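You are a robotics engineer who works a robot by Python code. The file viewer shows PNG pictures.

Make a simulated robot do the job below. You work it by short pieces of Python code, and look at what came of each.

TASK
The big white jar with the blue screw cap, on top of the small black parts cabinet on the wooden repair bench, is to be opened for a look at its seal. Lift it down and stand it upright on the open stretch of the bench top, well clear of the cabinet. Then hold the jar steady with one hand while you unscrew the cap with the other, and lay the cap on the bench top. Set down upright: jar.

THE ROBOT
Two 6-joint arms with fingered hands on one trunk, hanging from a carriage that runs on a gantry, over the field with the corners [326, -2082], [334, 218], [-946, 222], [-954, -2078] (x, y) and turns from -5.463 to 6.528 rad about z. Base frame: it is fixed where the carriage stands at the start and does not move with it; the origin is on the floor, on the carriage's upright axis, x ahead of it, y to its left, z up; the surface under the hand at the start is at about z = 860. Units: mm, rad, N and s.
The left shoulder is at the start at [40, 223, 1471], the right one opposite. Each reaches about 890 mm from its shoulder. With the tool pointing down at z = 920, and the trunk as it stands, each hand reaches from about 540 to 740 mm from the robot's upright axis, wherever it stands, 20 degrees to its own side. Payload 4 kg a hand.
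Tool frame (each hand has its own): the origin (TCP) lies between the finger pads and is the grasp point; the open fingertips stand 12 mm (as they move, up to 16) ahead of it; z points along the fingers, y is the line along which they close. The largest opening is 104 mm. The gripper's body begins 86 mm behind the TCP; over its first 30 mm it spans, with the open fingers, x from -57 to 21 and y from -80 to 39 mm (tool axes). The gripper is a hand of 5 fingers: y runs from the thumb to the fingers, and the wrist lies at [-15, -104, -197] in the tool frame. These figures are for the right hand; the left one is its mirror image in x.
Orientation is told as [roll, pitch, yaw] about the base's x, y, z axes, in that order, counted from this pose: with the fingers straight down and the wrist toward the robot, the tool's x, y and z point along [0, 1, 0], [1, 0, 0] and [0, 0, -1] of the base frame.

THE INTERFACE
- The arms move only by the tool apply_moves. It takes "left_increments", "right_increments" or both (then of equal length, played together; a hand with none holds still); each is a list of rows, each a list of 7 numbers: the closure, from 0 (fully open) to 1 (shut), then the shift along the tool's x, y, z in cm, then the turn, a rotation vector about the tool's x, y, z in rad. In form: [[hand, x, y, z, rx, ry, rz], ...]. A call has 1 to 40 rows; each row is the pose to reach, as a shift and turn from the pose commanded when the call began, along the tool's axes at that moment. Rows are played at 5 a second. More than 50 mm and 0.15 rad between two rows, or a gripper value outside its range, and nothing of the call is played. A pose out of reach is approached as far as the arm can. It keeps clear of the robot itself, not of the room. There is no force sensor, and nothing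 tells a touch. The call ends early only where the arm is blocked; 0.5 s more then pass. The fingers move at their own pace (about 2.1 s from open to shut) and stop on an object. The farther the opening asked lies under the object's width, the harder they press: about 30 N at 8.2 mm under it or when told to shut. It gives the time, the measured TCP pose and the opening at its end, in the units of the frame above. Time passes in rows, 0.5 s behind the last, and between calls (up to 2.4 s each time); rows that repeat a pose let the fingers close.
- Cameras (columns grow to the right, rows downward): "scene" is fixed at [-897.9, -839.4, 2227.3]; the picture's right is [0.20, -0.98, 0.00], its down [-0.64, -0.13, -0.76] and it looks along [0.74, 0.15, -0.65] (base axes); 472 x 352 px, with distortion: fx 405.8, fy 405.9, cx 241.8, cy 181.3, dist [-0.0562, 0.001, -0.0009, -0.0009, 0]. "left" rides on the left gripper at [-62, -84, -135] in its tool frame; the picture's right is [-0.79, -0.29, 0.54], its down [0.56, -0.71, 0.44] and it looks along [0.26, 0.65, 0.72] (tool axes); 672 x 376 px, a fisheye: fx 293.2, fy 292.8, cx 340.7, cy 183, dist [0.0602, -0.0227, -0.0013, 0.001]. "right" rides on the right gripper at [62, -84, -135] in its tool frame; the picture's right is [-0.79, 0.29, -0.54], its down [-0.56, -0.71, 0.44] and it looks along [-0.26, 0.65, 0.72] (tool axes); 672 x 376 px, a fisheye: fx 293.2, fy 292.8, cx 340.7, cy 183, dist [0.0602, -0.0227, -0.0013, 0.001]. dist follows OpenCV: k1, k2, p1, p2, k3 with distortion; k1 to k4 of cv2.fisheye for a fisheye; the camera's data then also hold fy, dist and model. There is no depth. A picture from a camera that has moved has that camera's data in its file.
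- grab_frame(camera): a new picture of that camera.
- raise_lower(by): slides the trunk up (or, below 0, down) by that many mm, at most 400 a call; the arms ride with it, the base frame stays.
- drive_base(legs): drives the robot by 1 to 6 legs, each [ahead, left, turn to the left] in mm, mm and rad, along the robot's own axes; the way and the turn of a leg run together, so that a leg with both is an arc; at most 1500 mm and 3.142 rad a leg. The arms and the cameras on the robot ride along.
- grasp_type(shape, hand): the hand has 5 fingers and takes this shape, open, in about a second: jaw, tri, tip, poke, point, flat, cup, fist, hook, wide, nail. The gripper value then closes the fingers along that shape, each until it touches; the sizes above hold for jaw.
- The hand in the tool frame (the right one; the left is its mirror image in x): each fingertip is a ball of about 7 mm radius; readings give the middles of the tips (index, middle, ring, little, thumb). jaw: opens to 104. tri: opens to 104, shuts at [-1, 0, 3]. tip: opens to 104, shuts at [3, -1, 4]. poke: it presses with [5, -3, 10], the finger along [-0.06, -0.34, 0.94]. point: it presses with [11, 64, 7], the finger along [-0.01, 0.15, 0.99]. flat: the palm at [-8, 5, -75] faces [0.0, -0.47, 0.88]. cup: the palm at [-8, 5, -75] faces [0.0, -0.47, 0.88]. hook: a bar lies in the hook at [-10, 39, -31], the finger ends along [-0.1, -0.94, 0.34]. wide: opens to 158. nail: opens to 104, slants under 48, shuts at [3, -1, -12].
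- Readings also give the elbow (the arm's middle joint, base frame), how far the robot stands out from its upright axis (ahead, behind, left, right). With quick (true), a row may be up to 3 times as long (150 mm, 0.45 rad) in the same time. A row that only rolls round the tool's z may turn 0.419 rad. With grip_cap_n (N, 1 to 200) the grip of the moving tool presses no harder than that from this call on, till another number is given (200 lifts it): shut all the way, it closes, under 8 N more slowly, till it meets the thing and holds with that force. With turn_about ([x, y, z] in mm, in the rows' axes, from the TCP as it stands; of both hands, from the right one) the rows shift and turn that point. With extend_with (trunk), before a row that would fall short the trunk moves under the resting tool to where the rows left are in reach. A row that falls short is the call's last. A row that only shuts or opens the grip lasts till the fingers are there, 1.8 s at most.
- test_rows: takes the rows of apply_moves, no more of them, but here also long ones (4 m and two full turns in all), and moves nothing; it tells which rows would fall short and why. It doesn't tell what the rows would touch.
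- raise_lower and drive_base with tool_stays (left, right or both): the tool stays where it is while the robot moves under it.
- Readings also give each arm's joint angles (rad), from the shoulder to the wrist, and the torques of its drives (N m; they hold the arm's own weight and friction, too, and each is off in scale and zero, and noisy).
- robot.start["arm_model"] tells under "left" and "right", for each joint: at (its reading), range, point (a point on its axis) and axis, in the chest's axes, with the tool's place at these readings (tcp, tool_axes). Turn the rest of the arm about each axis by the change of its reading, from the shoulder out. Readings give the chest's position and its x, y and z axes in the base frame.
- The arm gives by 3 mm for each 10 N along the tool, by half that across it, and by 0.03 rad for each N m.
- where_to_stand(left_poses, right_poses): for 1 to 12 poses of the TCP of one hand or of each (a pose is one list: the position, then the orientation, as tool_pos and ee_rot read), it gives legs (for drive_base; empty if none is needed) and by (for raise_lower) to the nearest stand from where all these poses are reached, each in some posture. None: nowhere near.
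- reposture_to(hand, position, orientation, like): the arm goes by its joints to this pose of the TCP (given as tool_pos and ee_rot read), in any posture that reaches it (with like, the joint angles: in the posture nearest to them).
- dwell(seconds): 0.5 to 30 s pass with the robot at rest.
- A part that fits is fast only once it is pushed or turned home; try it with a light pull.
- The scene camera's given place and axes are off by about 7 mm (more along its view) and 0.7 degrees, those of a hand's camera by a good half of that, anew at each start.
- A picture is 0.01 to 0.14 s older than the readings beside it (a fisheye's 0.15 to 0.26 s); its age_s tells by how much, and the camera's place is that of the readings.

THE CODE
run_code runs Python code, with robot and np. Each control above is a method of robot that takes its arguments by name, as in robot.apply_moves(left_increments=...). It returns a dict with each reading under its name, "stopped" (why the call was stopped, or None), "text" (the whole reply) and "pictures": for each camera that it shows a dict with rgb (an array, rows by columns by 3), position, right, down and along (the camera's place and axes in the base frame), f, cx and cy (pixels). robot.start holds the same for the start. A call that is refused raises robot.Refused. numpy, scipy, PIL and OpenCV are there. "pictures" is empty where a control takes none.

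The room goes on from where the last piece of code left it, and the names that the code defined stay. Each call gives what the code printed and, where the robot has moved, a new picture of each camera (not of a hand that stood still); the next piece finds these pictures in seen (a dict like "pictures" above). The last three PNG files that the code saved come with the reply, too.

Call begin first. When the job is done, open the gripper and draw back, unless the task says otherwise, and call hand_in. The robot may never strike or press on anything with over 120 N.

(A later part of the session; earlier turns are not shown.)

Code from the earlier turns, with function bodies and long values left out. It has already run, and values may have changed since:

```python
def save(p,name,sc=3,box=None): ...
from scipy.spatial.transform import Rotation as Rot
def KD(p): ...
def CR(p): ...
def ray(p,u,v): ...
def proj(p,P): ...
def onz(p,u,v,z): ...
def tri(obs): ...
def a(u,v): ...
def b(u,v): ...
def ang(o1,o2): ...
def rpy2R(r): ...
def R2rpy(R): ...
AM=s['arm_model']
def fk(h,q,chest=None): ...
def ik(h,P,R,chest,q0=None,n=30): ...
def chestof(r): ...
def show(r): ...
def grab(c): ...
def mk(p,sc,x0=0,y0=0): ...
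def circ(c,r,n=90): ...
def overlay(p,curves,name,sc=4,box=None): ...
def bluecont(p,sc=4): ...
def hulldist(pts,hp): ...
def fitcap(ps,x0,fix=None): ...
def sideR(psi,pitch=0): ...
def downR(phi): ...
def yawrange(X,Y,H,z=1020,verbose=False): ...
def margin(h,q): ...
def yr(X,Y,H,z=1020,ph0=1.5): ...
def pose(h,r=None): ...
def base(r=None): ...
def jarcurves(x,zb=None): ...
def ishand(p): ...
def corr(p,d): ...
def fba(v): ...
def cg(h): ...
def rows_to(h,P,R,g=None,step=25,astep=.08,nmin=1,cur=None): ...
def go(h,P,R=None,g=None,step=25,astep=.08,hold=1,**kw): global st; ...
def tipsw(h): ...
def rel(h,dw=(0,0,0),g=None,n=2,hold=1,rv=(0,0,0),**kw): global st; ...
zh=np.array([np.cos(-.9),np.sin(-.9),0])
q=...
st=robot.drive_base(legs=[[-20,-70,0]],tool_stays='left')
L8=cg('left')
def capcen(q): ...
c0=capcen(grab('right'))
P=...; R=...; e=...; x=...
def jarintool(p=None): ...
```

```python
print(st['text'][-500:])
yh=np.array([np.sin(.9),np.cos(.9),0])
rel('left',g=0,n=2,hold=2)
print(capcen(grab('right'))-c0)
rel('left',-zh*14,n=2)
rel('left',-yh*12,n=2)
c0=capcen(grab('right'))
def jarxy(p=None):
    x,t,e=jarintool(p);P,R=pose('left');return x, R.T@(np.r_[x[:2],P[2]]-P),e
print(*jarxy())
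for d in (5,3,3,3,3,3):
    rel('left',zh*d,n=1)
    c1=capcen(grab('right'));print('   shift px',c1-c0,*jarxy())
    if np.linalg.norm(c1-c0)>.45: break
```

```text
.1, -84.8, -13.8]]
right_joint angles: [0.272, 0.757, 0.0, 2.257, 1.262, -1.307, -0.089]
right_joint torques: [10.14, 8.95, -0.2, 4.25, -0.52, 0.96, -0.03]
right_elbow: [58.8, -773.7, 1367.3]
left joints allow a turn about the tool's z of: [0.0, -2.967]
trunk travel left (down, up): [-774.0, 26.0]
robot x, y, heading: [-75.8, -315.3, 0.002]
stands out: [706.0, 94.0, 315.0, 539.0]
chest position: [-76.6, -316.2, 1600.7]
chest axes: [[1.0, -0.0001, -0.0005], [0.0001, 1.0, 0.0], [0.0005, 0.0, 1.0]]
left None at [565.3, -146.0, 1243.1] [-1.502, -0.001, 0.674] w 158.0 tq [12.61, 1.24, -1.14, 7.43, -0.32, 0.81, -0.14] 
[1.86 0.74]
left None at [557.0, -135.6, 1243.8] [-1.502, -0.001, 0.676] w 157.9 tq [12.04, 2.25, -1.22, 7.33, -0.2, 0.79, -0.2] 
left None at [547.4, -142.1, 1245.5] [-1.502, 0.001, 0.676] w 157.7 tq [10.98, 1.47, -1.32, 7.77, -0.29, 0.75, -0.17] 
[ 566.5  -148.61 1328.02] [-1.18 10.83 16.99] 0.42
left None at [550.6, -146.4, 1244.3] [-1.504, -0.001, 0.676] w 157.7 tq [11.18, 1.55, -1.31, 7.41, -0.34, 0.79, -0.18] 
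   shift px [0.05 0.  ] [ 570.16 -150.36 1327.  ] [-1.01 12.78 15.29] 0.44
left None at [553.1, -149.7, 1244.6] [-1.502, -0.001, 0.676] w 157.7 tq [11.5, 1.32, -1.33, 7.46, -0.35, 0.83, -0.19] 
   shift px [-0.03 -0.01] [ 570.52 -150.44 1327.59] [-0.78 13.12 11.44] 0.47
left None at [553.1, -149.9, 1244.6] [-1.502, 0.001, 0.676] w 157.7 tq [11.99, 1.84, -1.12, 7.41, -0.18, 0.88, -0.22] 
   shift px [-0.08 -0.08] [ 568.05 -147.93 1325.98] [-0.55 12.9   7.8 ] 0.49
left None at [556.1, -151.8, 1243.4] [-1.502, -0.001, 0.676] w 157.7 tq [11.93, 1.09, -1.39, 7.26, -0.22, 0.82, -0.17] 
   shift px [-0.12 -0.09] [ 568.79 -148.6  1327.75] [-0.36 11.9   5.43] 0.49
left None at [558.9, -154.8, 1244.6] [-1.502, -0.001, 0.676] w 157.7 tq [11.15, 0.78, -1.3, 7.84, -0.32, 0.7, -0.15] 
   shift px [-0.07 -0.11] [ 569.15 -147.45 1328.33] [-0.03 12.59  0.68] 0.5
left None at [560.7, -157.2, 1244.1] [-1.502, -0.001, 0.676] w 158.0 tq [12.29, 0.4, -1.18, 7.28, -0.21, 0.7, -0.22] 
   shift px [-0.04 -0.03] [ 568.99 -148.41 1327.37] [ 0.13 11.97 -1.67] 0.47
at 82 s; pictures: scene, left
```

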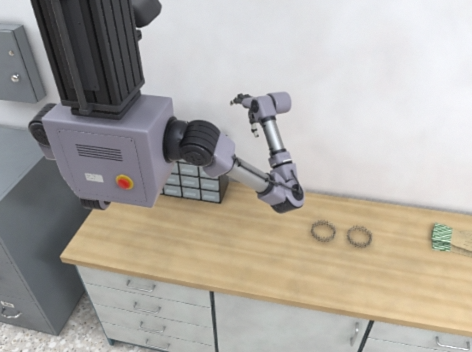

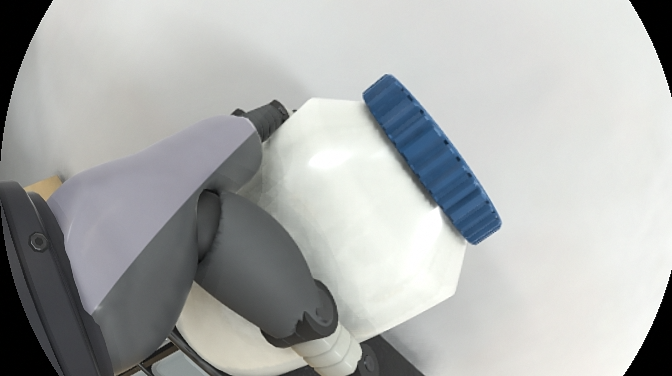

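```python
def tipinfo():
    x,j,e=jarxy();T=np.array(st['left_fingertips']);d=T[:,1:]-j[1:]
    print('   t',st['t'],'jar',x,'in tool',j,'tips',T.tolist(),'\n   dist',np.linalg.norm(d,axis=1),'ang',np.degrees(np.arctan2(-d[:,1],np.abs(d[:,0]))))
for g in (.1,.2,.35):
    rel('left',g=g,n=2,hold=1);tipinfo();print(capcen(grab('right'))-c0)
```

```text
left None at [560.9, -154.9, 1244.4] [-1.503, -0.001, 0.683] w 143.1 tq [11.54, -0.82, -1.34, 7.29, 0.13, 0.07, -0.26] 
   t 83.8 jar [ 568.19 -148.09 1326.26] in tool [ 0.06  9.95 -0.68] tips [[-14.1, 80.9, -12.8], [10.5, 80.1, -9.5], [33.2, 80.0, -13.8], [59.3, 74.7, -36.6], [-0.7, -75.2, -7.3]] 
   dist [71.97 70.7  71.26 74.04 85.41] ang [ 9.69  7.17 10.61 29.02  4.45]
[0.07 0.37]
left None at [560.5, -154.9, 1244.4] [-1.501, -0.001, 0.681] w 143.7 tq [11.62, -0.36, -1.42, 7.49, 0.24, -0.05, -0.25] 
   t 84.9 jar [ 568.03 -148.55 1326.3 ] in tool [ 0.02  9.85 -0.19] tips [[-13.6, 79.6, -12.3], [10.5, 80.1, -9.5], [32.9, 79.0, -12.9], [58.0, 73.6, -34.9], [-0.5, -74.5, -6.9]] 
   dist [70.8  70.87 70.31 72.59 84.61] ang [ 9.85  7.55 10.41 28.57  4.55]
[0.14 0.52]
left None at [560.1, -154.5, 1244.4] [-1.501, -0.003, 0.681] w 142.8 tq [11.54, -0.97, -1.31, 7.69, 0.12, -0.05, -0.18] 
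   t 86.0 jar [ 568.1  -148.67 1326.68] in tool [-0.01  9.89  0.51] tips [[-12.2, 78.9, -12.0], [10.4, 79.1, -9.2], [33.5, 77.9, -12.5], [58.0, 73.6, -34.9], [-0.1, -73.0, -6.4]] 
   dist [70.13 69.89 69.24 72.89 83.18] ang [10.27  7.98 10.83 29.06  4.76]
[0.22 0.52]
at 86 s; pictures: scene, left
```

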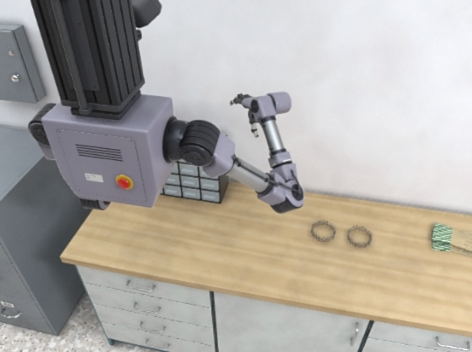

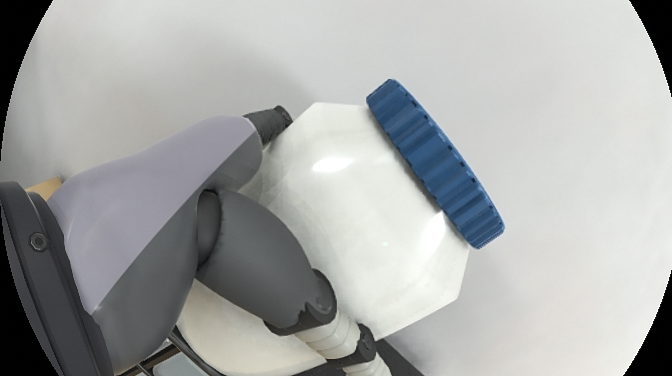

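```python
rel('left',g=0,n=2,hold=1);print(*jarxy())
rel('left',-zh*11,n=2);rel('left',-yh*5,n=1);print(*jarxy())
c0=capcen(grab('right'))
for g in (.12,.24,.4):
    rel('left',g=g,n=2,hold=1);tipinfo();print(capcen(grab('right'))-c0)
save(grab('right'),'b.png',5,(60,10,310,200))
```

```text
left None at [561.1, -157.4, 1243.7] [-1.5, 0.0, 0.678] w 157.5 tq [11.55, 1.13, -1.42, 7.7, -0.16, 0.69, -0.2] 
[ 568.41 -148.89 1325.66] [ 0.14 11.04 -2.04] 0.52
left None at [553.6, -148.3, 1243.8] [-1.5, 0.0, 0.678] w 157.5 tq [11.25, 1.89, -1.25, 7.59, -0.18, 0.83, -0.22] 
left None at [549.6, -152.1, 1243.5] [-1.5, 0.002, 0.678] w 157.5 tq [11.55, 1.36, -1.33, 7.34, -0.17, 0.87, -0.23] 
[ 565.89 -152.14 1327.99] [-0.75 12.66 10.22] 0.47
left None at [549.9, -149.2, 1243.9] [-1.501, 0.0, 0.681] w 140.4 tq [10.69, -0.47, -1.34, 7.32, 0.16, -0.01, -0.22] 
   t 91.2 jar [ 566.63 -154.38 1326.73] in tool [-1.02  9.74 14.52] tips [[-13.4, 77.3, -10.0], [9.0, 77.1, -8.0], [33.5, 75.6, -10.8], [57.1, 68.3, -27.9], [0.4, -65.8, -2.4]] 
   dist [71.88 71.03 70.56 72.31 77.41] ang [19.95 18.49 21.03 35.92 12.63]
[0.03 1.17]
left None at [550.2, -149.3, 1244.2] [-1.5, -0.002, 0.682] w 136.6 tq [10.38, -0.46, -1.41, 6.65, -0.02, 0.05, -0.21] 
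   t 92.3 jar [ 565.95 -157.2  1326.69] in tool [-1.12  7.24 16.02] tips [[-12.5, 74.2, -8.6], [10.1, 74.3, -5.8], [32.6, 71.9, -8.6], [56.0, 65.7, -25.8], [0.6, -59.4, 1.0]] 
   dist [71.34 70.52 69.18 71.87 68.32] ang [20.19 18.02 20.84 35.58 12.7 ]
[0.11 1.73]
left None at [550.3, -149.5, 1244.3] [-1.498, -0.006, 0.684] w 122.1 tq [9.6, 0.27, -1.36, 6.99, 0.37, -0.03, -0.04] 
   t 93.4 jar [ 563.25 -161.79 1328.68] in tool [-1.27  2.27 17.66] tips [[-12.6, 70.1, -3.9], [9.9, 69.8, -1.4], [32.2, 68.7, -6.0], [54.7, 58.1, -20.1], [0.8, -60.2, -0.5]] 
   dist [71.17 70.17 70.52 67.4  65.06] ang [17.63 15.76 19.6  34.07 16.21]
[-0.01  2.68]
at 93 s; pictures: scene, left, b.png
```

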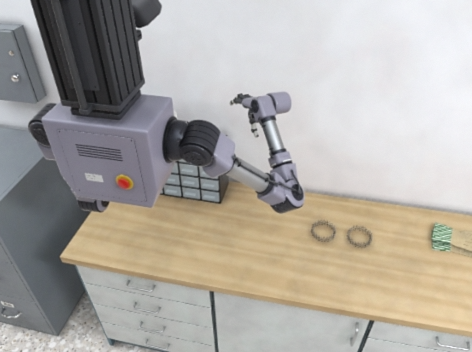

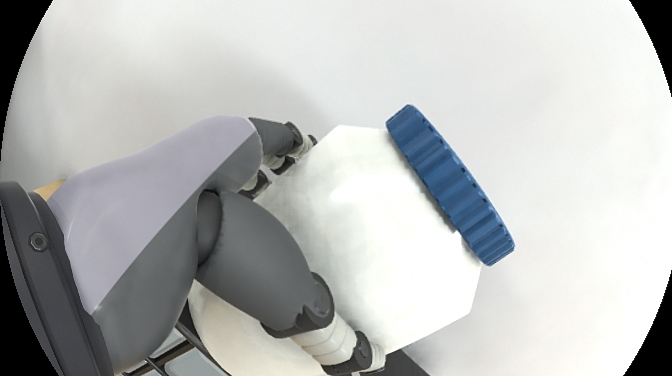

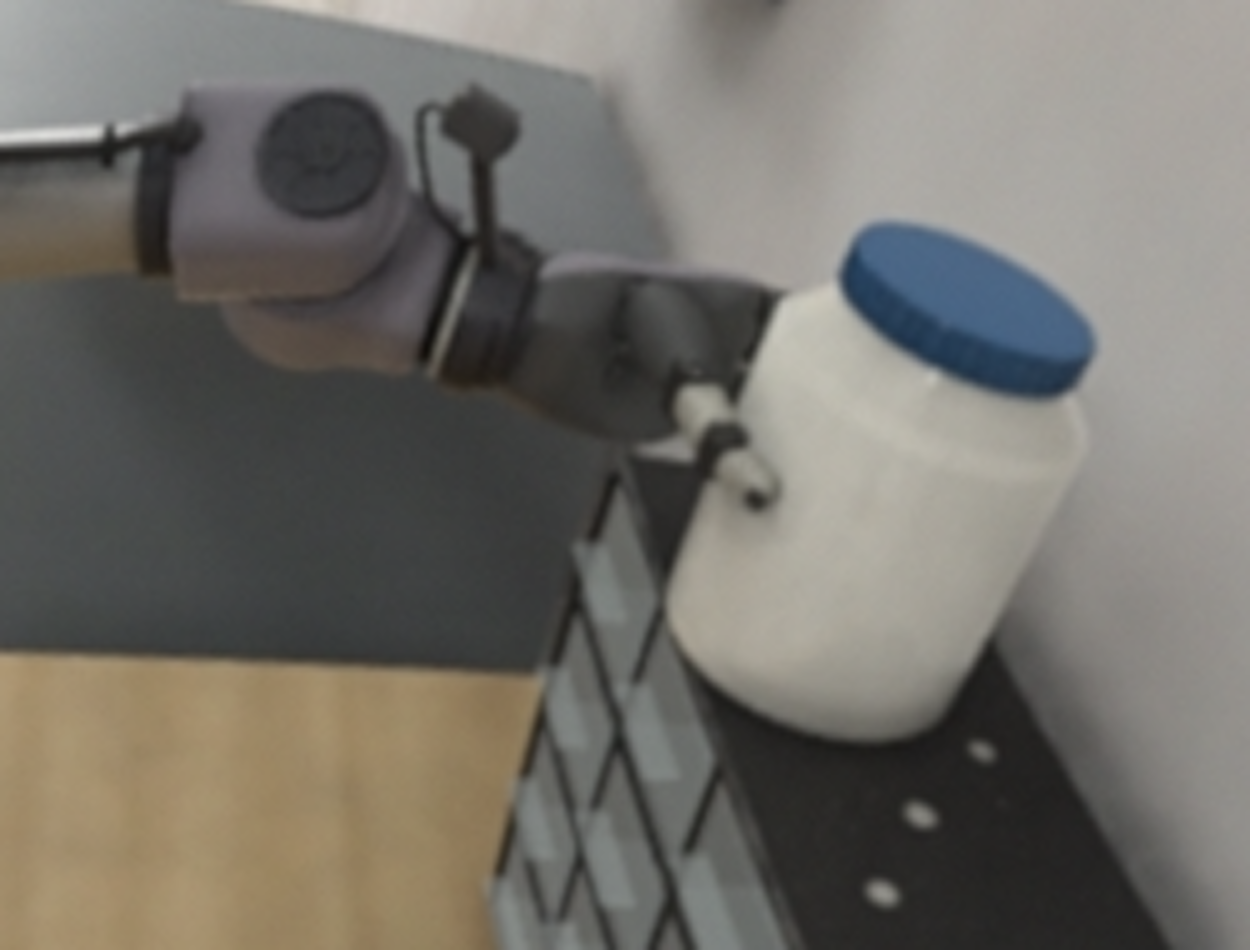

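```python
rel('left',g=1,n=2,hold=2);tipinfo();print(capcen(grab('right'))-c0)
tqa=np.mean([robot.dwell(seconds=.5)['left_joint torques'] for i in range(3)],0)
rel('left',[0,0,8],n=4,hold=2);tipinfo();print(capcen(grab('right'))-c0,jarintool()[1])
tqb=np.mean([robot.dwell(seconds=.5)['left_joint torques'] for i in range(3)],0)
print(tqa,tqb)
def jac(h,r=None):
    r=r or st;q=np.array(r[h+'_joint angles']);ch=chestof(r);P,R,_=fk(h,q,ch);J=[]
    for i in range(7):
        q2=q.copy();q2[i]+=1e-4;P2,R2_,_=fk(h,q2,ch);J.append(np.r_[(P2-P)/1e-4/1000,Rot.from_matrix(R2_@R.T).as_rotvec()/1e-4])
    return np.array(J)
J=jac('left');print(J[:,2],'weight N',J[:,2]@(tqb-tqa)/(J[:,2]@J[:,2]))
print(jarintool()[1]);save(grab('right'),'b.png',5,(60,10,310,200))
```

```text
left None at [549.7, -149.5, 1244.1] [-1.495, -0.011, 0.68] w 119.1 tq [10.1, 0.27, -1.36, 7.1, 0.36, 0.02, 0.02] 
   t 94.7 jar [ 563.74 -160.74 1326.52] in tool [-1.29  3.85 17.52] tips [[-12.6, 70.1, -3.9], [10.5, 71.3, -2.3], [32.2, 68.7, -6.0], [54.7, 58.1, -20.1], [0.0, -59.3, -0.1]] 
   dist [69.63 70.3  68.98 66.02 65.56] ang [17.92 16.38 19.94 34.74 15.59]
[0.02 2.66]
left None at [549.0, -153.1, 1248.9] [-1.496, 0.002, 0.677] w 118.3 tq [18.65, 0.81, -1.25, 14.9, 0.54, 2.68, 0.39] 
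   t 97.9 jar [ 563.83 -165.33 1328.28] in tool [-1.41  3.9  18.77] tips [[-12.4, 69.5, -3.9], [10.5, 71.3, -2.3], [31.7, 68.9, -4.5], [54.8, 58.5, -20.0], [2.1, -58.9, 1.2]] 
   dist [69.41 70.62 69.04 66.97 65.21] ang [19.06 17.36 19.69 35.37 15.63]
[1.63 3.09] [-80.57   3.74  12.83]
[10.23 -0.26 -1.34  6.88  0.31  0.13  0.16] [17.97  0.48 -1.29 14.73  0.49  2.54  0.46]
[ 0.59 -0.06  0.    0.52  0.04  0.16  0.04] weight N 13.884642707762655
[-82.8    6.74  14.33]
at 99 s; pictures: scene, left, b.png
```

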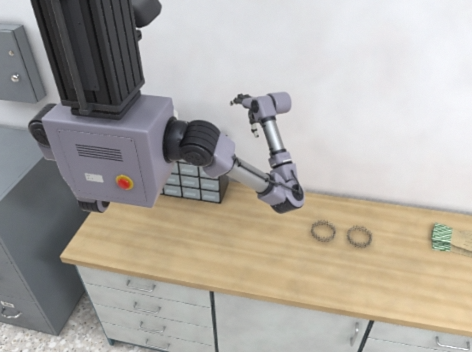

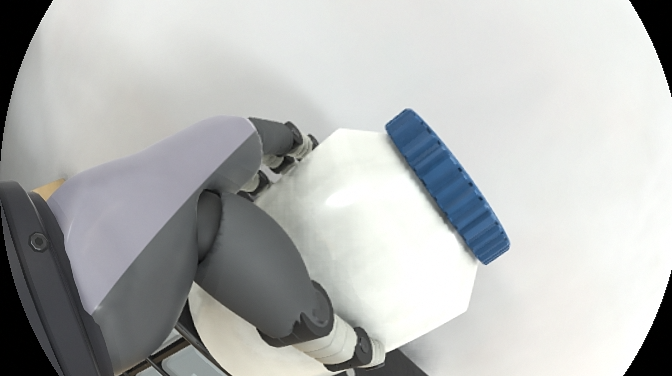

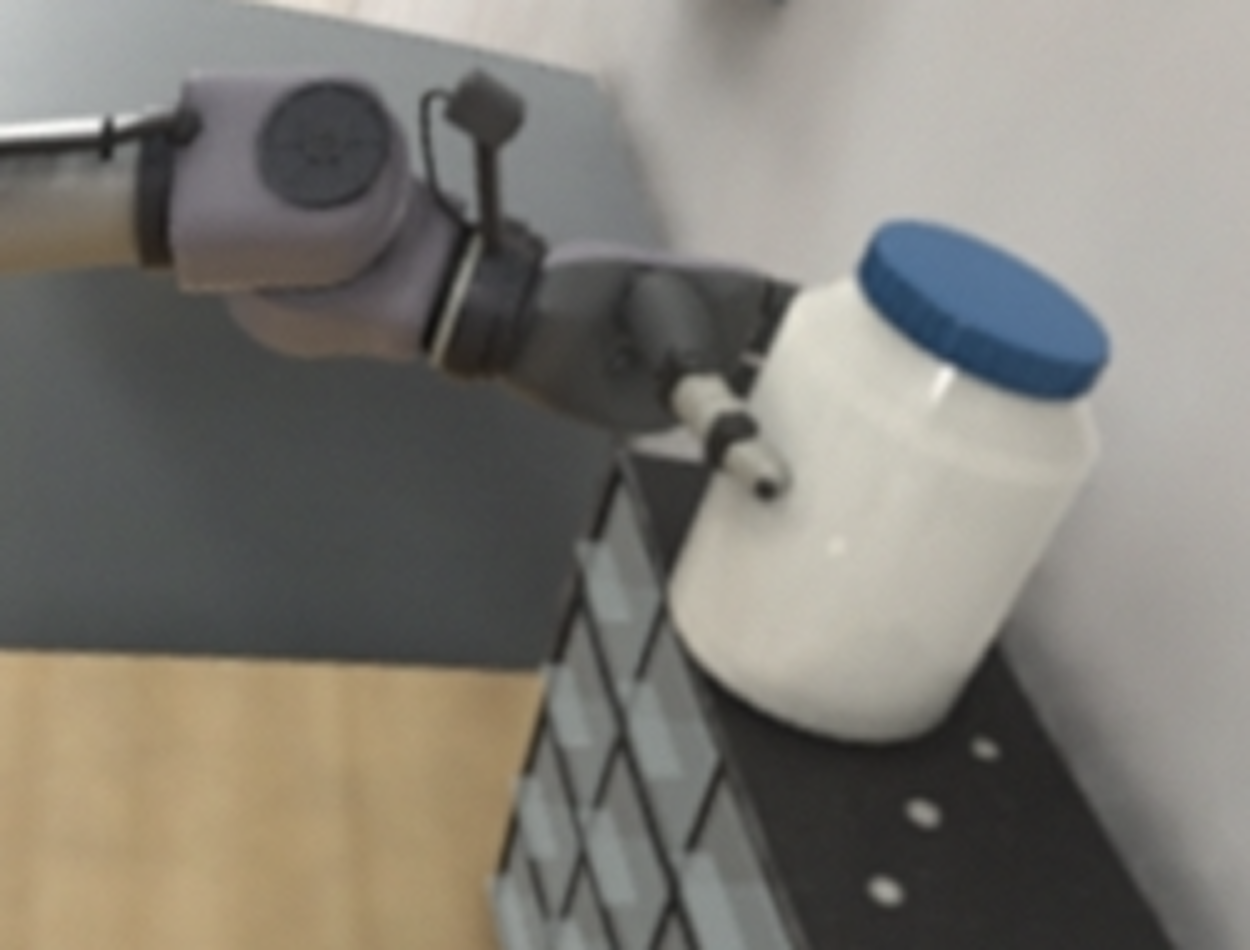

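```python
rel('left',[0,0,-7.5],n=4,hold=1);tipinfo()
rel('left',g=.1,n=2,hold=1)
rel('left',g=0,n=1,hold=1);print(*jarxy())
def rodr(a,t):
    K=np.array([[0,-a[2],a[1]],[a[2],0,-a[0]],[-a[1],a[0],0]]);return np.eye(3)+np.sin(t)*K+(1-np.cos(t))*K@K
IDX=[0,1,3,4,5,6]
MM={h:dict(p=np.array(AM[h]['point'])[IDX],a=np.array([np.array(AM[h]['axis'][i])/np.linalg.norm(AM[h]['axis'][i]) for i in IDX]),at=np.array(AM[h]['at'])[IDX],rg=np.array(AM[h]['range'])[IDX],tcp=np.array(AM[h]['tcp']),T=np.array(AM[h]['tool_axes']).T) for h in AM}
def fkj(h,x):
    m=MM[h];R=np.eye(3);t=np.zeros(3);ps=[];As=[]
    for i in range(6):
        p=m['p'][i];ps.append(R@p+t);As.append(R@m['a'][i]);Ri=rodr(m['a'][i],x[i]-m['at'][i]);t=R@(p-Ri@p)+t;R=R@Ri
    P=R@m['tcp']+t;ps=np.array(ps);As=np.array(As)
    return P,R@m['T'],np.r_[np.cross(As,P-ps).T,200*As.T]
def ikf(h,P,R,q0,it=25):
    x=np.array(q0,float)[IDX];rg=MM[h]['rg']
    for k in range(it):
        p,r,J=fkj(h,x);E=R@r.T;w=.5*np.array([E[2,1]-E[1,2],E[0,2]-E[2,0],E[1,0]-E[0,1]]);e=np.r_[P-p,200*w]
        if np.linalg.norm(e)<.2 and np.trace(E)>2.9: return np.insert(x,2,0.)
        d=np.linalg.solve(J.T@J+25*np.eye(6),J.T@e);d*=min(1,.4/np.abs(d).max());x=np.clip(x+d,rg[:,0],rg[:,1])
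    return None
def okq(h,q,m=.05): return q is not None and margin(h,q)>m and q[1]>-.17
seedsL=[[0.28,-0.2,0,0.97,1.56,-0.8,-0.45],[0.3,-0.2,0,0.7,-1.4,0.85,2.4]]
seedsR=[[0.56,-0.11,0,1.43,0.57,-1.75,-1.25],[0.58,0.11,0,1.15,-2.4,1.68,1.69]]
def rrange(P,seed,ph0):
    q=ikf('right',P,downR(ph0),seed)
    if not okq('right',q): return None
    lim=[]
    for sg in(-1,1):
        qq=q;ph=ph0
        while abs(ph)<5:
            q2=ikf('right',P,downR(ph+sg*.1),qq,8)
            if not okq('right',q2) or np.abs(q2-qq).max()>.35: break
            qq=q2;ph+=sg*.1
        lim.append(round(ph,1))
    return lim
out=[]
for H in (1300,1350,1400,1450,1500):
  for X in (420,460,500,540,580,620):
    for Y in (0,-40,-80,-120):
      Ls=[(psi,i) for psi in (-1.2,-1.4,-1.6,-1.8,-2.0) for i,sd in enumerate(seedsL) if okq('left',(q:=ikf('left',np.array([X,Y,945.-H]),sideR(psi,.07),sd))) and q[3]>.4]
      if not Ls: continue
      for i,sd in enumerate(seedsR):
        l=rrange(np.array([X,Y,1020.-H]),sd,1.5)
        if l: out.append((round(l[1]-l[0],1),H,X,Y,i,l,Ls))
for o in sorted(out,reverse=True)[:25]: print(o)
```

```text
left None at [548.7, -151.4, 1246.6] [-1.505, -0.016, 0.679] w 117.0 tq [12.82, 1.93, -1.4, 8.48, 0.07, 1.23, 0.42] 
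   t 100.9 jar [ 566.   -163.32 1327.84] in tool [-1.23  5.98 20.11] tips [[-11.9, 71.1, -4.4], [9.8, 69.9, -2.3], [31.7, 68.9, -4.5], [55.3, 56.9, -19.5], [0.3, -58.7, 1.0]] 
   dist [69.58 67.74 67.56 64.51 67.44] ang [20.62 19.32 21.36 37.88 16.46]
left None at [550.2, -152.4, 1245.0] [-1.502, 0.001, 0.676] w 142.3 tq [11.18, 1.52, -1.37, 7.62, -0.24, 0.77, -0.16] 
left None at [550.2, -152.4, 1245.0] [-1.502, 0.001, 0.676] w 155.2 tq [11.3, 1.2, -1.31, 7.54, -0.23, 0.78, -0.15] 
[ 564.46 -164.05 1327.32] [-1.24  3.83 17.97] 0.44
(1.9, 1500, 500, -80, 1, [0.6, 2.5], [(-1.4, 0)])
(1.9, 1450, 540, -80, 1, [0.7, 2.6], [(-1.6, 0)])
(1.8, 1450, 540, -40, 1, [0.8, 2.6], [(-1.4, 0), (-1.6, 0)])
(1.7, 1500, 500, -40, 1, [0.8, 2.5], [(-1.2, 0), (-1.4, 0), (-1.6, 0)])
(1.6, 1350, 580, -40, 1, [0.8, 2.4], [(-1.6, 0), (-1.6, 1), (-1.8, 0), (-1.8, 1), (-2.0, 0)])
(1.5, 1500, 540, -40, 1, [0.8, 2.3], [(-1.2, 0)])
(1.5, 1500, 460, -40, 1, [0.8, 2.3], [(-1.2, 0), (-1.4, 0), (-1.6, 0), (-1.8, 0)])
(1.5, 1500, 460, -80, 1, [0.7, 2.2], [(-1.6, 0)])
(1.4, 1500, 420, -80, 1, [0.7, 2.1], [(-1.6, 0), (-1.8, 0)])
(1.4, 1450, 580, -80, 1, [0.7, 2.1], [(-1.4, 0)])
(1.4, 1450, 500, -40, 1, [0.8, 2.2], [(-1.4, 0), (-1.6, 0), (-1.6, 1), (-1.8, 0)])
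(1.4, 1450, 500, -80, 1, [0.7, 2.1], [(-1.8, 0)])
(1.4, 1400, 580, -40, 1, [0.8, 2.2], [(-1.4, 0), (-1.6, 0), (-1.6, 1), (-1.8, 0)])
(1.4, 1300, 620, -80, 1, [0.7, 2.1], [(-1.8, 0), (-1.8, 1)])
(1.3, 1500, 420, -40, 1, [0.8, 2.1], [(-1.2, 0), (-1.4, 0), (-1.6, 0), (-1.6, 1), (-1.8, 0), (-2.0, 0)])
(1.3, 1450, 580, -40, 1, [0.8, 2.1], [(-1.2, 0), (-1.4, 0)])
(1.3, 1450, 540, 0, 1, [1.1, 2.4], [(-1.2, 0), (-1.4, 0), (-1.4, 1), (-1.6, 0)])
(1.3, 1400, 540, -40, 1, [0.8, 2.1], [(-1.6, 0), (-1.6, 1), (-1.8, 0), (-1.8, 1)])
(1.3, 1400, 540, -80, 1, [0.7, 2.0], [(-1.8, 0), (-1.8, 1)])
(1.3, 1350, 620, -80, 1, [0.7, 2.0], [(-1.8, 0)])
(1.3, 1350, 580, -80, 1, [0.7, 2.0], [(-1.8, 0), (-1.8, 1)])
(1.2, 1500, 540, 0, 1, [1.0, 2.2], [(-1.2, 0), (-1.4, 0)])
(1.2, 1500, 500, 0, 1, [1.1, 2.3], [(-1.2, 0), (-1.4, 0), (-1.6, 0)])
(1.2, 1450, 460, -80, 1, [0.7, 1.9], [(-1.8, 0), (-1.8, 1), (-2.0, 0)])
(1.2, 1350, 580, 0, 1, [1.1, 2.3], [(-1.4, 0), (-1.4, 1), (-1.6, 0), (-1.6, 1), (-1.8, 0), (-1.8, 1), (-2.0, 0)])
at 104 s; pictures: scene, left
```

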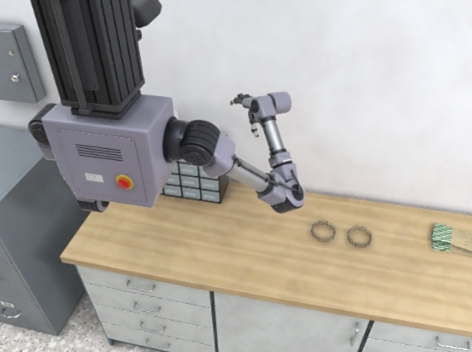

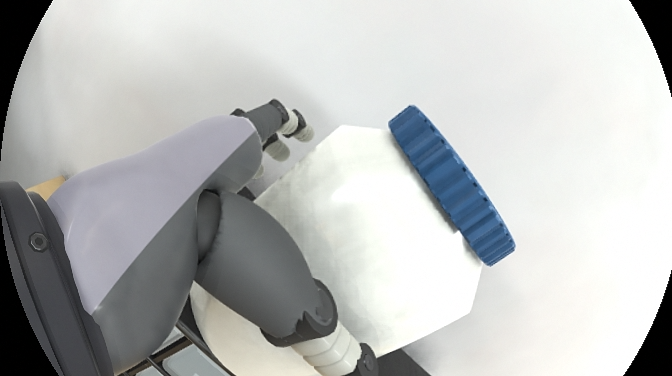

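```python
H=1600
seedsL=[[0.2,-0.1,0,1.5,1.1,-0.7,0.1],[0.3,-0.2,0,0.7,-1.4,0.85,2.4]]
for X in (540,580,620,660):
  for Y in (80,40,0,-40,-80):
    Ls=[(psi,round(q[1],2)) for psi in (-1.0,-1.2,-1.4,-1.6,-1.8) if okq('left',(q:=ikf('left',np.array([X,Y,1243.-H]),sideR(psi,.07),seedsL[0])))]
    Rs=[(i,ph,round(q[1],2),round(q[5],2)) for i,sd in enumerate(seedsR) for ph in (.6,.9,1.2,1.5,1.8) if okq('right',(q:=ikf('right',np.array([X,Y,1320.-H]),downR(ph),sd))) and okq('right',ikf('right',np.array([X,Y,1370.-H]),downR(ph),q))]
    print(X,Y,'L',[(a_,float(b_)) for a_,b_ in Ls],'R',[(i,p_,float(u),float(w)) for i,p_,u,w in Rs])
```

```text
540 80 L [(-1.2, -0.08), (-1.4, 0.05), (-1.6, 0.13), (-1.8, 0.16)] R []
540 40 L [(-1.4, -0.08), (-1.6, 0.01), (-1.8, 0.06)] R []
540 0 L [(-1.6, -0.1), (-1.8, -0.04)] R []
540 -40 L [(-1.8, -0.13)] R [(1, 0.9, -0.11, 1.78), (1, 1.2, -0.08, 1.84)]
540 -80 L [] R [(1, 0.9, 0.01, 1.78), (1, 1.2, 0.03, 1.85)]
580 80 L [(-1.2, -0.07), (-1.4, 0.04), (-1.6, 0.11), (-1.8, 0.14)] R []
580 40 L [(-1.4, -0.07), (-1.6, 0.01), (-1.8, 0.06)] R []
580 0 L [(-1.6, -0.08), (-1.8, -0.03)] R [(1, 1.2, -0.16, 1.74), (1, 1.5, -0.14, 1.81)]
580 -40 L [(-1.8, -0.11)] R [(1, 0.9, -0.09, 1.7), (1, 1.2, -0.07, 1.76), (1, 1.5, -0.06, 1.84)]
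580 -80 L [] R [(1, 0.9, 0.01, 1.71), (1, 1.2, 0.03, 1.78), (1, 1.5, 0.02, 1.87)]
620 80 L [(-1.2, -0.06), (-1.4, 0.04), (-1.6, 0.11), (-1.8, 0.13)] R []
620 40 L [(-1.2, -0.16), (-1.4, -0.05), (-1.6, 0.02), (-1.8, 0.05)] R []
620 0 L [(-1.4, -0.15), (-1.6, -0.07), (-1.8, -0.02)] R [(1, 1.2, -0.14, 1.64), (1, 1.5, -0.12, 1.7), (1, 1.8, -0.12, 1.74)]
620 -40 L [(-1.6, -0.15), (-1.8, -0.09)] R [(1, 0.9, -0.08, 1.62), (1, 1.2, -0.06, 1.67), (1, 1.5, -0.05, 1.74), (1, 1.8, -0.06, 1.8)]
620 -80 L [(-1.8, -0.17)] R [(1, 0.9, 0.01, 1.63), (1, 1.2, 0.02, 1.69), (1, 1.5, 0.02, 1.77), (1, 1.8, 0.01, 1.85)]
660 80 L [(-1.0, -0.16), (-1.2, -0.04), (-1.4, 0.05), (-1.6, 0.1)] R []
660 40 L [(-1.2, -0.14), (-1.4, -0.04), (-1.6, 0.02)] R []
660 0 L [(-1.4, -0.12), (-1.6, -0.05), (-1.8, -0.01)] R [(1, 0.9, -0.15, 1.47), (1, 1.2, -0.12, 1.51), (1, 1.5, -0.11, 1.52)]
660 -40 L [(-1.6, -0.13)] R [(1, 0.9, -0.07, 1.51), (1, 1.2, -0.05, 1.55), (1, 1.5, -0.04, 1.59)]
660 -80 L [] R [(0, 1.5, -0.15, -1.78), (1, 0.9, 0.01, 1.53), (1, 1.2, 0.02, 1.59), (1, 1.5, 0.02, 1.63)]
at 104 s; pictures: none, as the robot has not moved
```

```python
rel('left',-zh*115+[0,0,5],n=6)
p1,p2=cg('left'),cg('right');x,e=fitcap([p1,p2],[564,-164,1327,49,17]);print(x,e);JAR=x
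st=robot.drive_base(legs=[[-150,0,0],[-200,-250,0]]);show(st)
th=.5;Rz=lambda t:Rot.from_rotvec([0,0,t]).as_matrix()
cb=np.r_[JAR[:2],1600]-Rz(th)@[610,-30,0];print('stand',cb)
for h,P,R,sd in (('left',[610,-30,-357],sideR(-1.7,.07),seedsL[0]),('left',[624,79,-350],sideR(-1.7,.07),seedsL[0]),('right',[610,-30,-280],downR(1.1),seedsR[1]),('right',[610,-30,-200],downR(1.1),seedsR[1])):
    q=ikf(h,np.array(P,float),R,sd);print(h,q);print(fk(h,q,(cb,Rz(th)))[2][3:])
```

```text
left None at [478.0, -62.0, 1249.3] [-1.502, 0.001, 0.676] w 155.2 tq [8.03, 5.57, -1.33, 7.02, -0.34, 0.86, -0.21] 
[ 565.67 -164.89 1328.45   48.68   16.85] 0.7658854300118463
stopped None; t 108.8; left_tool_pos [127.5, -310.8, 1249.8]; left_ee_rot [-1.503, 0.001, 0.68]; left_grip_width 155.3; right_tool_pos [63.2, -816.2, 1399.2]; right_ee_rot [0.084, -0.343, 0.766]; right_grip_width 157.7; robot x, y, heading [-424.9, -565.5, 0.005]; chest position [-425.9, -567.3, 1601.1]; 
stand [  15.96 -431.01 1600.  ]
left [ 0.45 -0.11  0.    1.21  1.35 -1.03  0.1 ]
[[ 115.8  -163.71 1304.89]
 [ 207.64 -121.17 1284.06]
 [ 396.57  -18.32 1241.84]
 [ 443.29  -47.15 1238.77]]
left [ 0.5   0.12  0.    1.15  1.57 -1.11  0.08]
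[[  92.36  -88.73 1315.21]
 [ 176.88  -33.43 1293.38]
 [ 356.54   84.02 1248.87]
 [ 403.26   55.19 1245.81]]
right [ 0.78 -0.09  0.    1.25 -2.65  1.67  2.23]
[[ 374.04 -455.67 1377.28]
 [ 460.99 -402.28 1394.21]
 [ 583.72 -268.81 1517.22]
 [ 582.74 -235.75 1473.3 ]]
right [ 0.91 -0.09  0.    1.28 -2.64  1.8   2.32]
[[ 397.15 -441.82 1413.77]
 [ 480.52 -390.44 1447.05]
 [ 583.75 -268.78 1597.22]
 [ 582.77 -235.72 1553.3 ]]
at 109 s; pictures: scene, right, left
```

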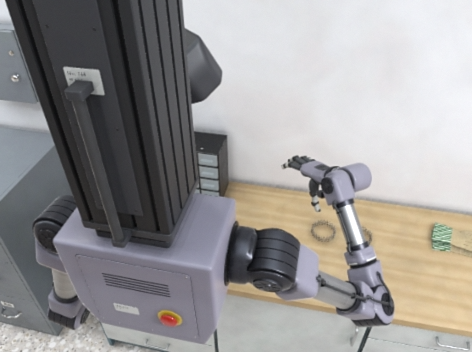

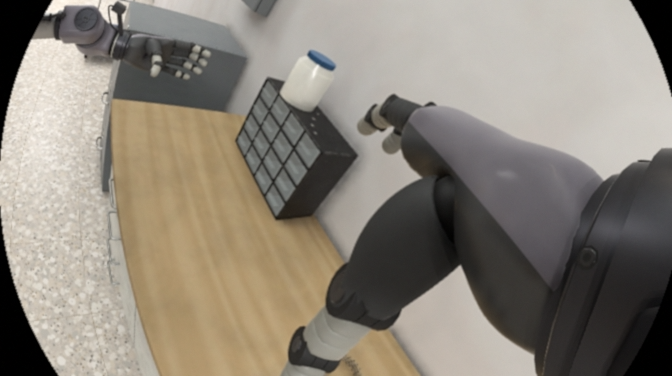

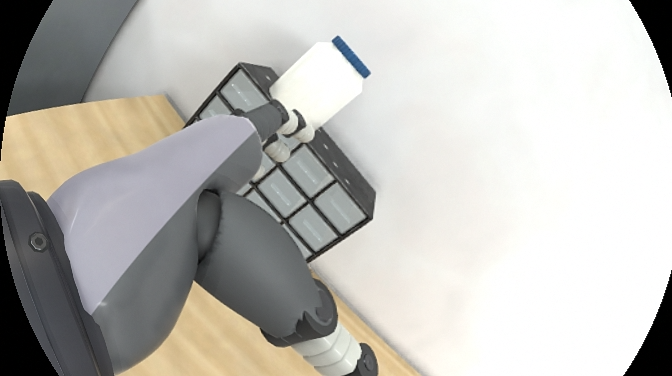

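```python
def housing(h,q,ch):
    x=np.array(q)[IDX];m=MM[h];R=np.eye(3);t=np.zeros(3);ps=[];As=[]
    for i in range(6):
        p=m['p'][i];ps.append(R@p+t);As.append(R@m['a'][i]);Ri=rodr(m['a'][i],x[i]-m['at'][i]);t=R@(p-Ri@p)+t;R=R@Ri
    hc=ps[3]+As[3]*((ps[4]-ps[3])@As[3]);return ch[1]@hc+ch[0],ch[1]@ps[4]+ch[0],ch[1]@As[4]
for ph in (.8,.9,1.1):
    q=ikf('right',np.array([610,-30,-280.]),downR(ph),seedsR[1]);print(ph,q,housing('right',q,(cb,Rz(th))))
q=ikf('left',np.array([610,-30,-357.]),sideR(-1.7,.07),seedsL[0]);print(housing('left',q,(cb,Rz(th))))
```

```text
0.8 [ 0.7  -0.12  0.    1.42 -2.81  1.62  2.5 ] (array([ 592.48, -311.76, 1494.67]), array([ 552.24, -269.48, 1517.22]), array([-0.64,  0.68,  0.36]))
0.9 [ 0.73 -0.11  0.    1.36 -2.75  1.63  2.41] (array([ 603.04, -311.08, 1492.13]), array([ 562.75, -270.3 , 1517.22]), array([-0.64,  0.65,  0.4 ]))
1.1 [ 0.78 -0.09  0.    1.25 -2.65  1.67  2.23] (array([ 623.27, -307.13, 1487.51]), array([ 583.72, -268.81, 1517.22]), array([-0.63,  0.61,  0.48]))
(array([ 394.8 ,  -27.77, 1303.69]), array([ 396.57,  -18.32, 1241.84]), array([-0.03, -0.15,  0.99]))
at 109 s; pictures: none, as the robot has not moved
```

```python
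th=.3;REL=np.array([620,-20,0.]);PSI=-1.6;PHI=1.0
c=np.array(st['chest position']);ch=chestof(st)
RL=sideR(PSI,.07);PL=np.r_[c[:2]+REL[:2],1243]-115*RL[:,2]
qL=ikf('left',PL-c,RL,seedsL[0]);print(qL)
PR=np.r_[c[:2]+REL[:2],1410];RR=downR(PHI);qR=ikf('right',PR-c,RR,seedsR[1]);print(qR)
cb=np.r_[JAR[:2],1600]-Rz(th)@REL;print(cb,housing('right',qR,(cb,Rz(th))))
st=robot.reposture_to(hand='left',position=PL.tolist(),orientation=R2rpy(RL).tolist(),like=qL.tolist());show(st);print(st['left_joint angles'])
try:
    st=robot.reposture_to(hand='right',position=PR.tolist(),orientation=R2rpy(RR).tolist(),like=qR.tolist());show(st);print(st['right_joint angles'])
except robot.Refused as e: print('refused',e)
```

```text
[ 0.42  0.14  0.    1.27  1.55 -1.01  0.14]
[ 0.93 -0.12  0.    1.28 -2.7   1.77  2.41]
[ -32.55 -329.01 1600.  ] (array([ 588.1 , -314.16, 1580.94]), array([ 552.24, -269.48, 1606.12]), array([-0.57,  0.71,  0.4 ]))
stopped None; t 110.6; left_tool_pos [197.4, -473.4, 1250.4]; left_ee_rot [-1.497, -0.002, -0.026]; left_grip_width 155.3; right_tool_pos [63.3, -816.4, 1399.2]; right_ee_rot [0.084, -0.343, 0.766]; right_grip_width 157.7; robot x, y, heading [-425.2, -565.9, 0.005]; chest position [-427.0, -567.2, 1600.6]; 
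[0.424, 0.131, 0.0, 1.272, 1.538, -1.004, 0.147]
stopped None; t 116.0; left_tool_pos [197.2, -473.9, 1250.2]; left_ee_rot [-1.498, 0.0, -0.031]; left_grip_width 155.3; right_tool_pos [194.1, -587.5, 1410.5]; right_ee_rot [-0.003, 0.003, 0.999]; right_grip_width 157.7; robot x, y, heading [-425.2, -565.9, 0.005]; chest position [-427.0, -567.3, 1601.0]; 
[0.932, -0.115, 0.0, 1.279, -2.704, 1.775, 2.407]
at 116 s; pictures: scene, right, left
```

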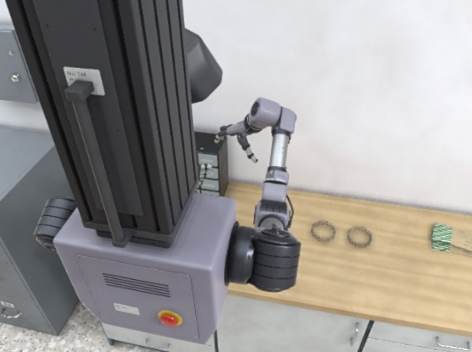

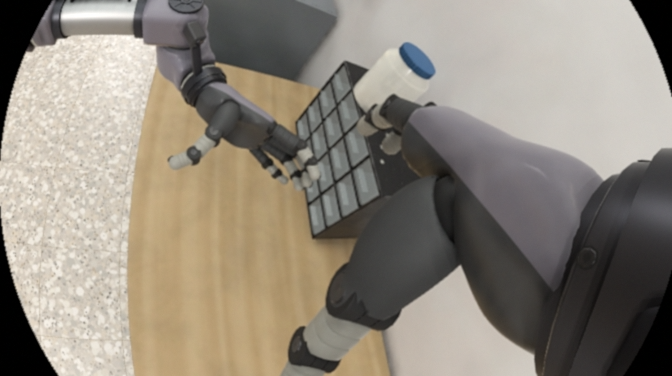

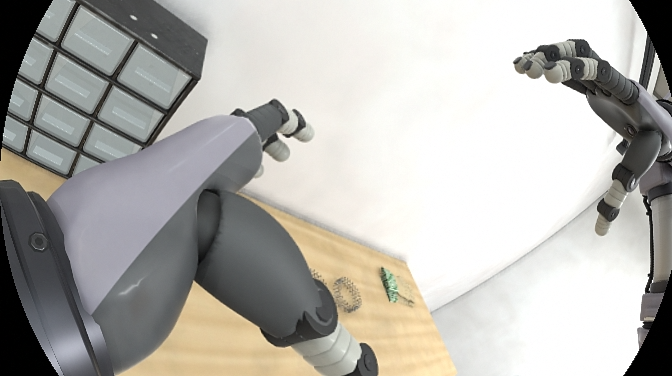

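```python
print(robot.test_rows(left_increments=[[0,0,0,6,0,0,0],[0,0,0,12,0,0,0],[0,0,-1.2,12,0,0,0]],right_increments=[[0,0,0,4.5,0,0,0],[0,0,0,9.5,0,0,0],[0,0,0,9.5,0,0,0]])['text'])
def heading(r=None):
    A=np.array((r or st)['chest axes']);return np.arctan2(A[0][1],A[0][0])
def drive_to(xy,**kw):
    global st
    d=Rz(-heading())@np.r_[np.array(xy)-np.array(st['chest position'])[:2],0]
    st=robot.drive_base(legs=[[float(d[0]),float(d[1]),0]],**kw);show(st)
st=robot.drive_base(legs=[[0,0,float(th-heading())]]);show(st);print(heading())
drive_to([cb[0]-300,cb[1]])
drive_to([cb[0]-120,cb[1]])
```

```text
every row is in reach
left fingertips at the last pose, as now bent (base frame): [[267.0, -578.0, 1258.0], [268.0, -578.0, 1234.0], [269.0, -573.0, 1210.0], [259.0, -553.0, 1186.0], [97.0, -575.0, 1244.0]]
right fingertips at the last pose, as now bent (base frame): [[228.0, -508.0, 1332.0], [249.0, -520.0, 1331.0], [269.0, -533.0, 1335.0], [287.0, -554.0, 1355.0], [147.0, -658.0, 1329.0]]
stopped None; t 117.4; left_tool_pos [139.3, -293.4, 1250.5]; left_ee_rot [-1.498, 0.001, 0.268]; left_grip_width 155.3; right_tool_pos [173.0, -403.5, 1410.6]; right_ee_rot [-0.004, 0.001, 1.3]; right_grip_width 157.7; robot x, y, heading [-427.7, -566.6, 0.297]; chest position [-426.9, -566.8, 1601.0]; 
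0.30103550433867193
stopped None; t 119.4; left_tool_pos [235.2, -58.1, 1250.4]; left_ee_rot [-1.497, 0.002, 0.266]; left_grip_width 155.3; right_tool_pos [267.0, -168.3, 1411.0]; right_ee_rot [-0.004, 0.001, 1.298]; right_grip_width 157.7; robot x, y, heading [-332.5, -329.9, 0.304]; chest position [-332.9, -331.0, 1600.9]; 
stopped None; t 121.1; left_tool_pos [415.9, -56.1, 1249.7]; left_ee_rot [-1.497, 0.002, 0.266]; left_grip_width 155.3; right_tool_pos [446.5, -165.2, 1410.1]; right_ee_rot [-0.004, 0.001, 1.298]; right_grip_width 157.7; robot x, y, heading [-151.8, -325.8, 0.298]; chest position [-152.5, -329.0, 1601.0];
at 121 s; pictures: scene, right, left
```

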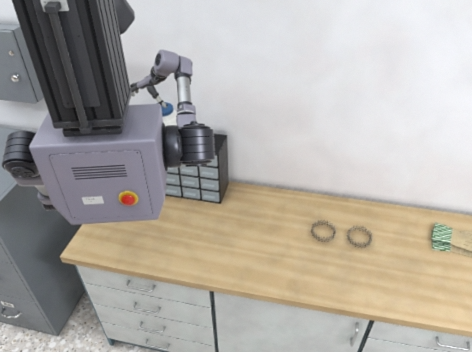

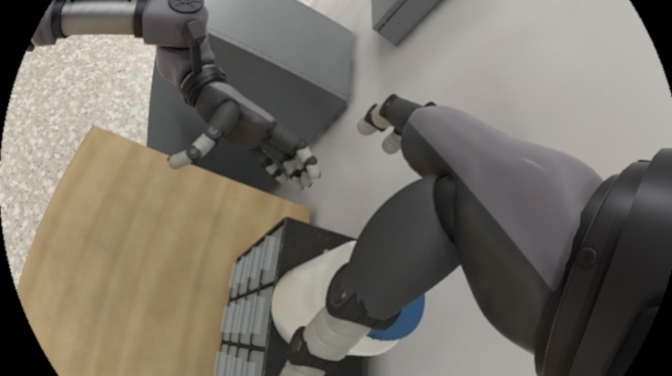

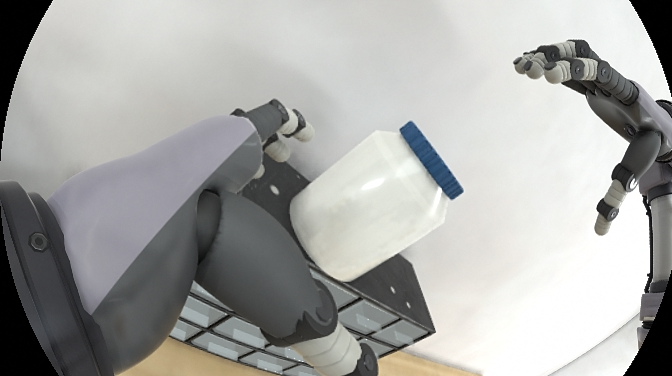

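```python
p0=cg('left')
drive_to([cb[0]-5,cb[1]])
p1=cg('left');p2=cg('right')
x,e=fitcap([p0,p1],JAR,fix=[3,4]);print(x,e)
print(*jarxy(p1))
overlay(p1,jarcurves(x,1160)+[tipsw('left'),tipsw('right')],'a.png',2);overlay(p2,jarcurves(x,1160)+[tipsw('left'),tipsw('right')],'b.png',2)
```

```text
stopped None; t 122.6; left_tool_pos [531.5, -53.6, 1249.8]; left_ee_rot [-1.497, 0.002, 0.266]; left_grip_width 155.3; right_tool_pos [563.7, -166.6, 1410.2]; right_ee_rot [-0.004, 0.001, 1.298]; right_grip_width 157.7; robot x, y, heading [-32.7, -328.0, 0.299]; chest position [-36.5, -328.5, 1601.6]; 
[ 564.7  -162.86 1328.76   48.68   16.85] 0.41482641953321053
[ 565.21 -163.28 1328.99] [ -8.46   3.69 114.37] 0.33
at 123 s; pictures: scene, right, left, a.png, b.png
```

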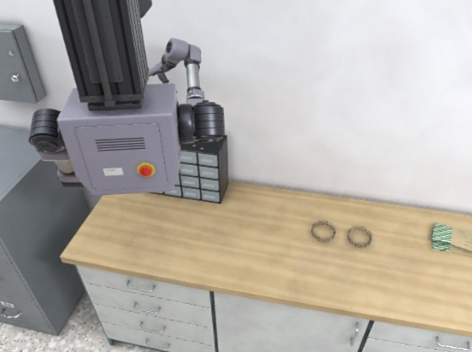

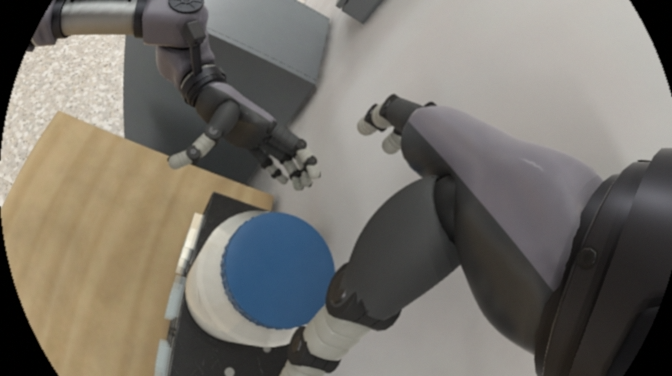

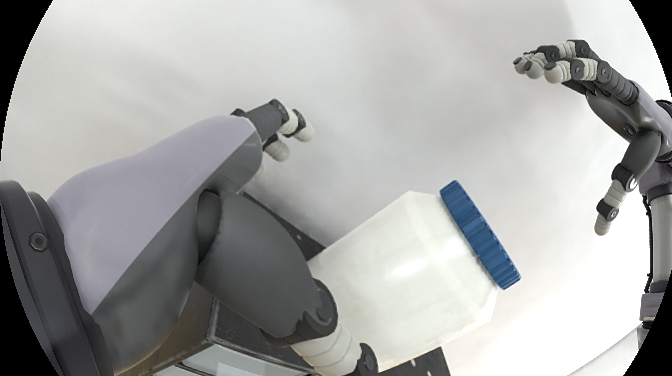

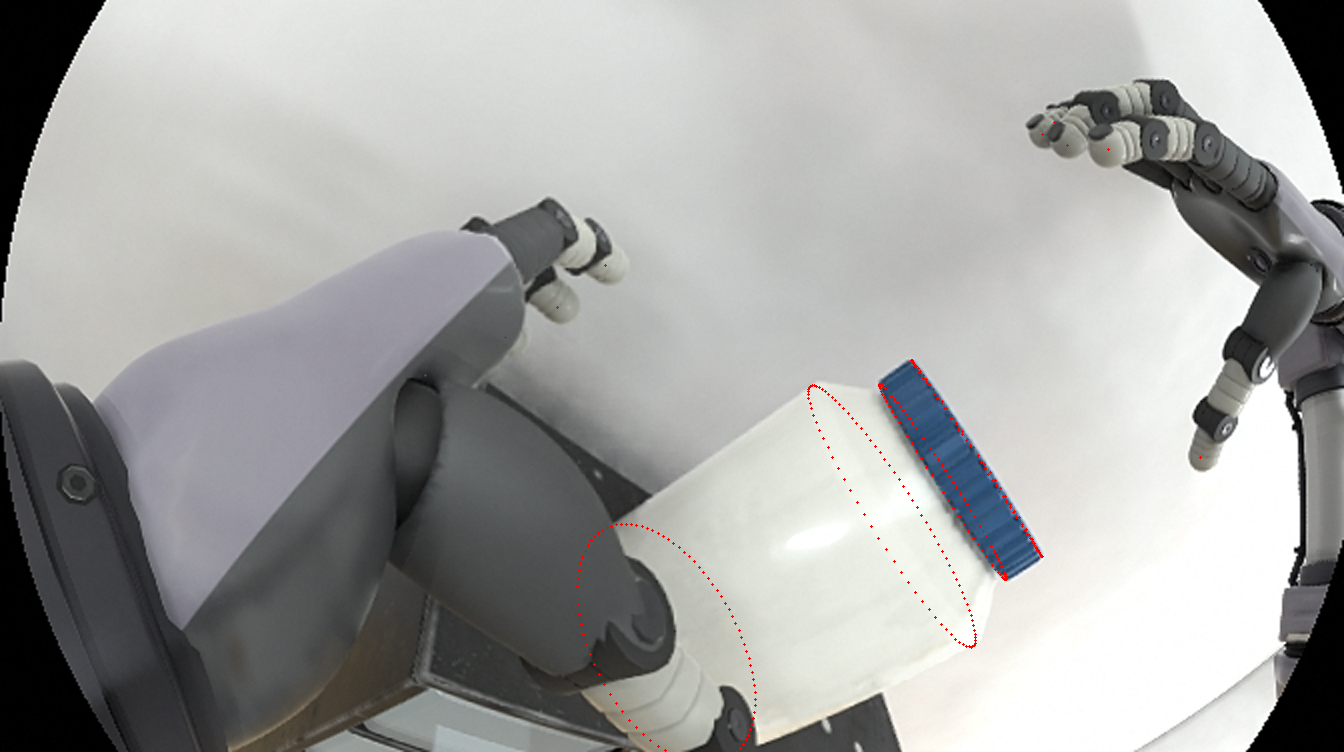

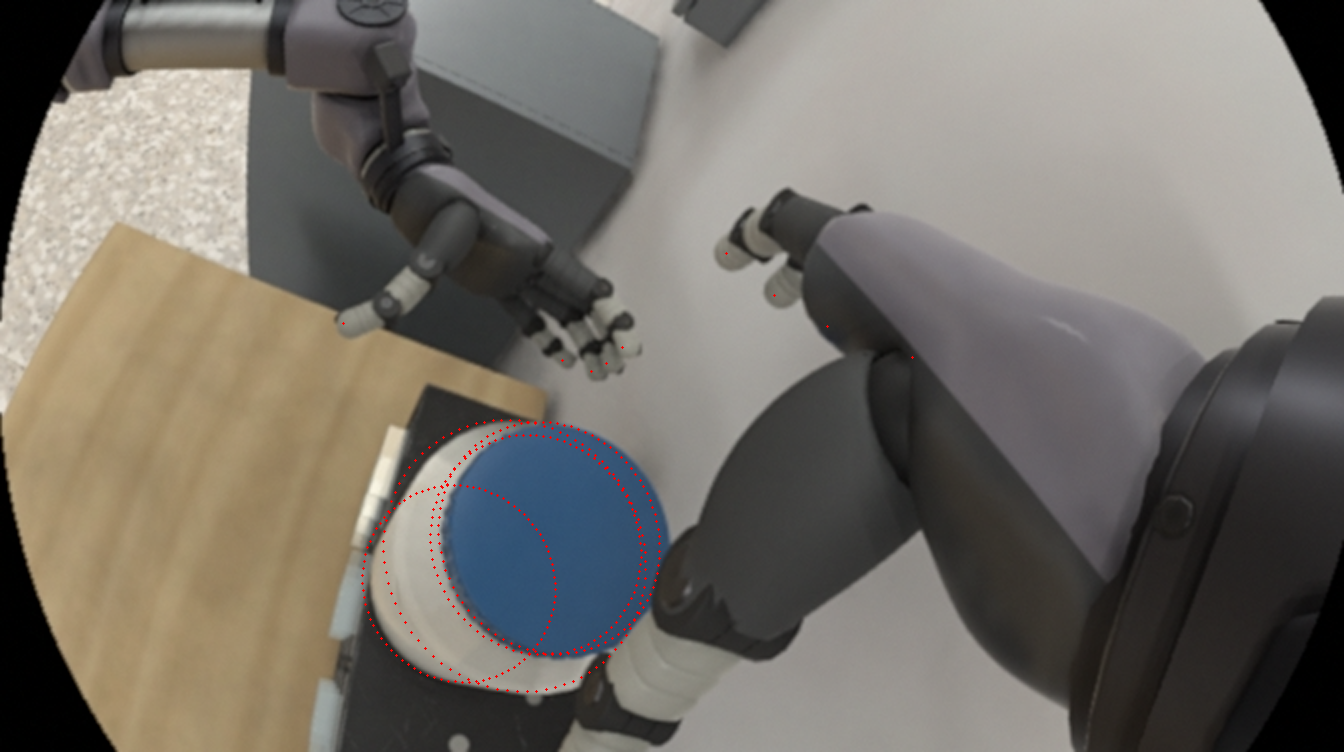

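```python
CAPC=np.array([565.5,-164.3,1328.5])
RR=downR(1.3)
go('right',[CAPC[0],CAPC[1],1350],RR,g=.24,step=15,hold=2)
go('right',[CAPC[0],CAPC[1],1323],RR,step=8,hold=2)
p1=cg('left');p2=cg('right');print(tipsw('right'))
x=np.r_[CAPC,48.7,16.8]
overlay(p1,jarcurves(x,1160)[:2]+[tipsw('right')],'a.png',4,(380,80,672,376));overlay(p2,jarcurves(x,1160)[:2]+[tipsw('right')],'b.png',2)
```

```text
right stopped None at [ 564.6 -164.4 1350.6] err [-0.9 -0.1  0.6] ang 0.005 w 120.9 q [0.833, -0.115, 0.0, 1.257, -2.716, 1.667, 2.346]
right stopped None at [ 566.5 -162.9 1323.3] err [1.  1.4 0.3] ang 0.006 w 120.2 q [0.799, -0.11, 0.0, 1.222, -2.709, 1.611, 2.316]
[[ 572.17  -95.89 1324.07]
 [ 594.24 -101.58 1322.34]
 [ 614.94 -106.78 1327.41]
 [ 637.16 -120.6  1344.66]
 [ 548.63 -228.72 1326.5 ]]
at 126 s; pictures: scene, right, a.png, b.png
```

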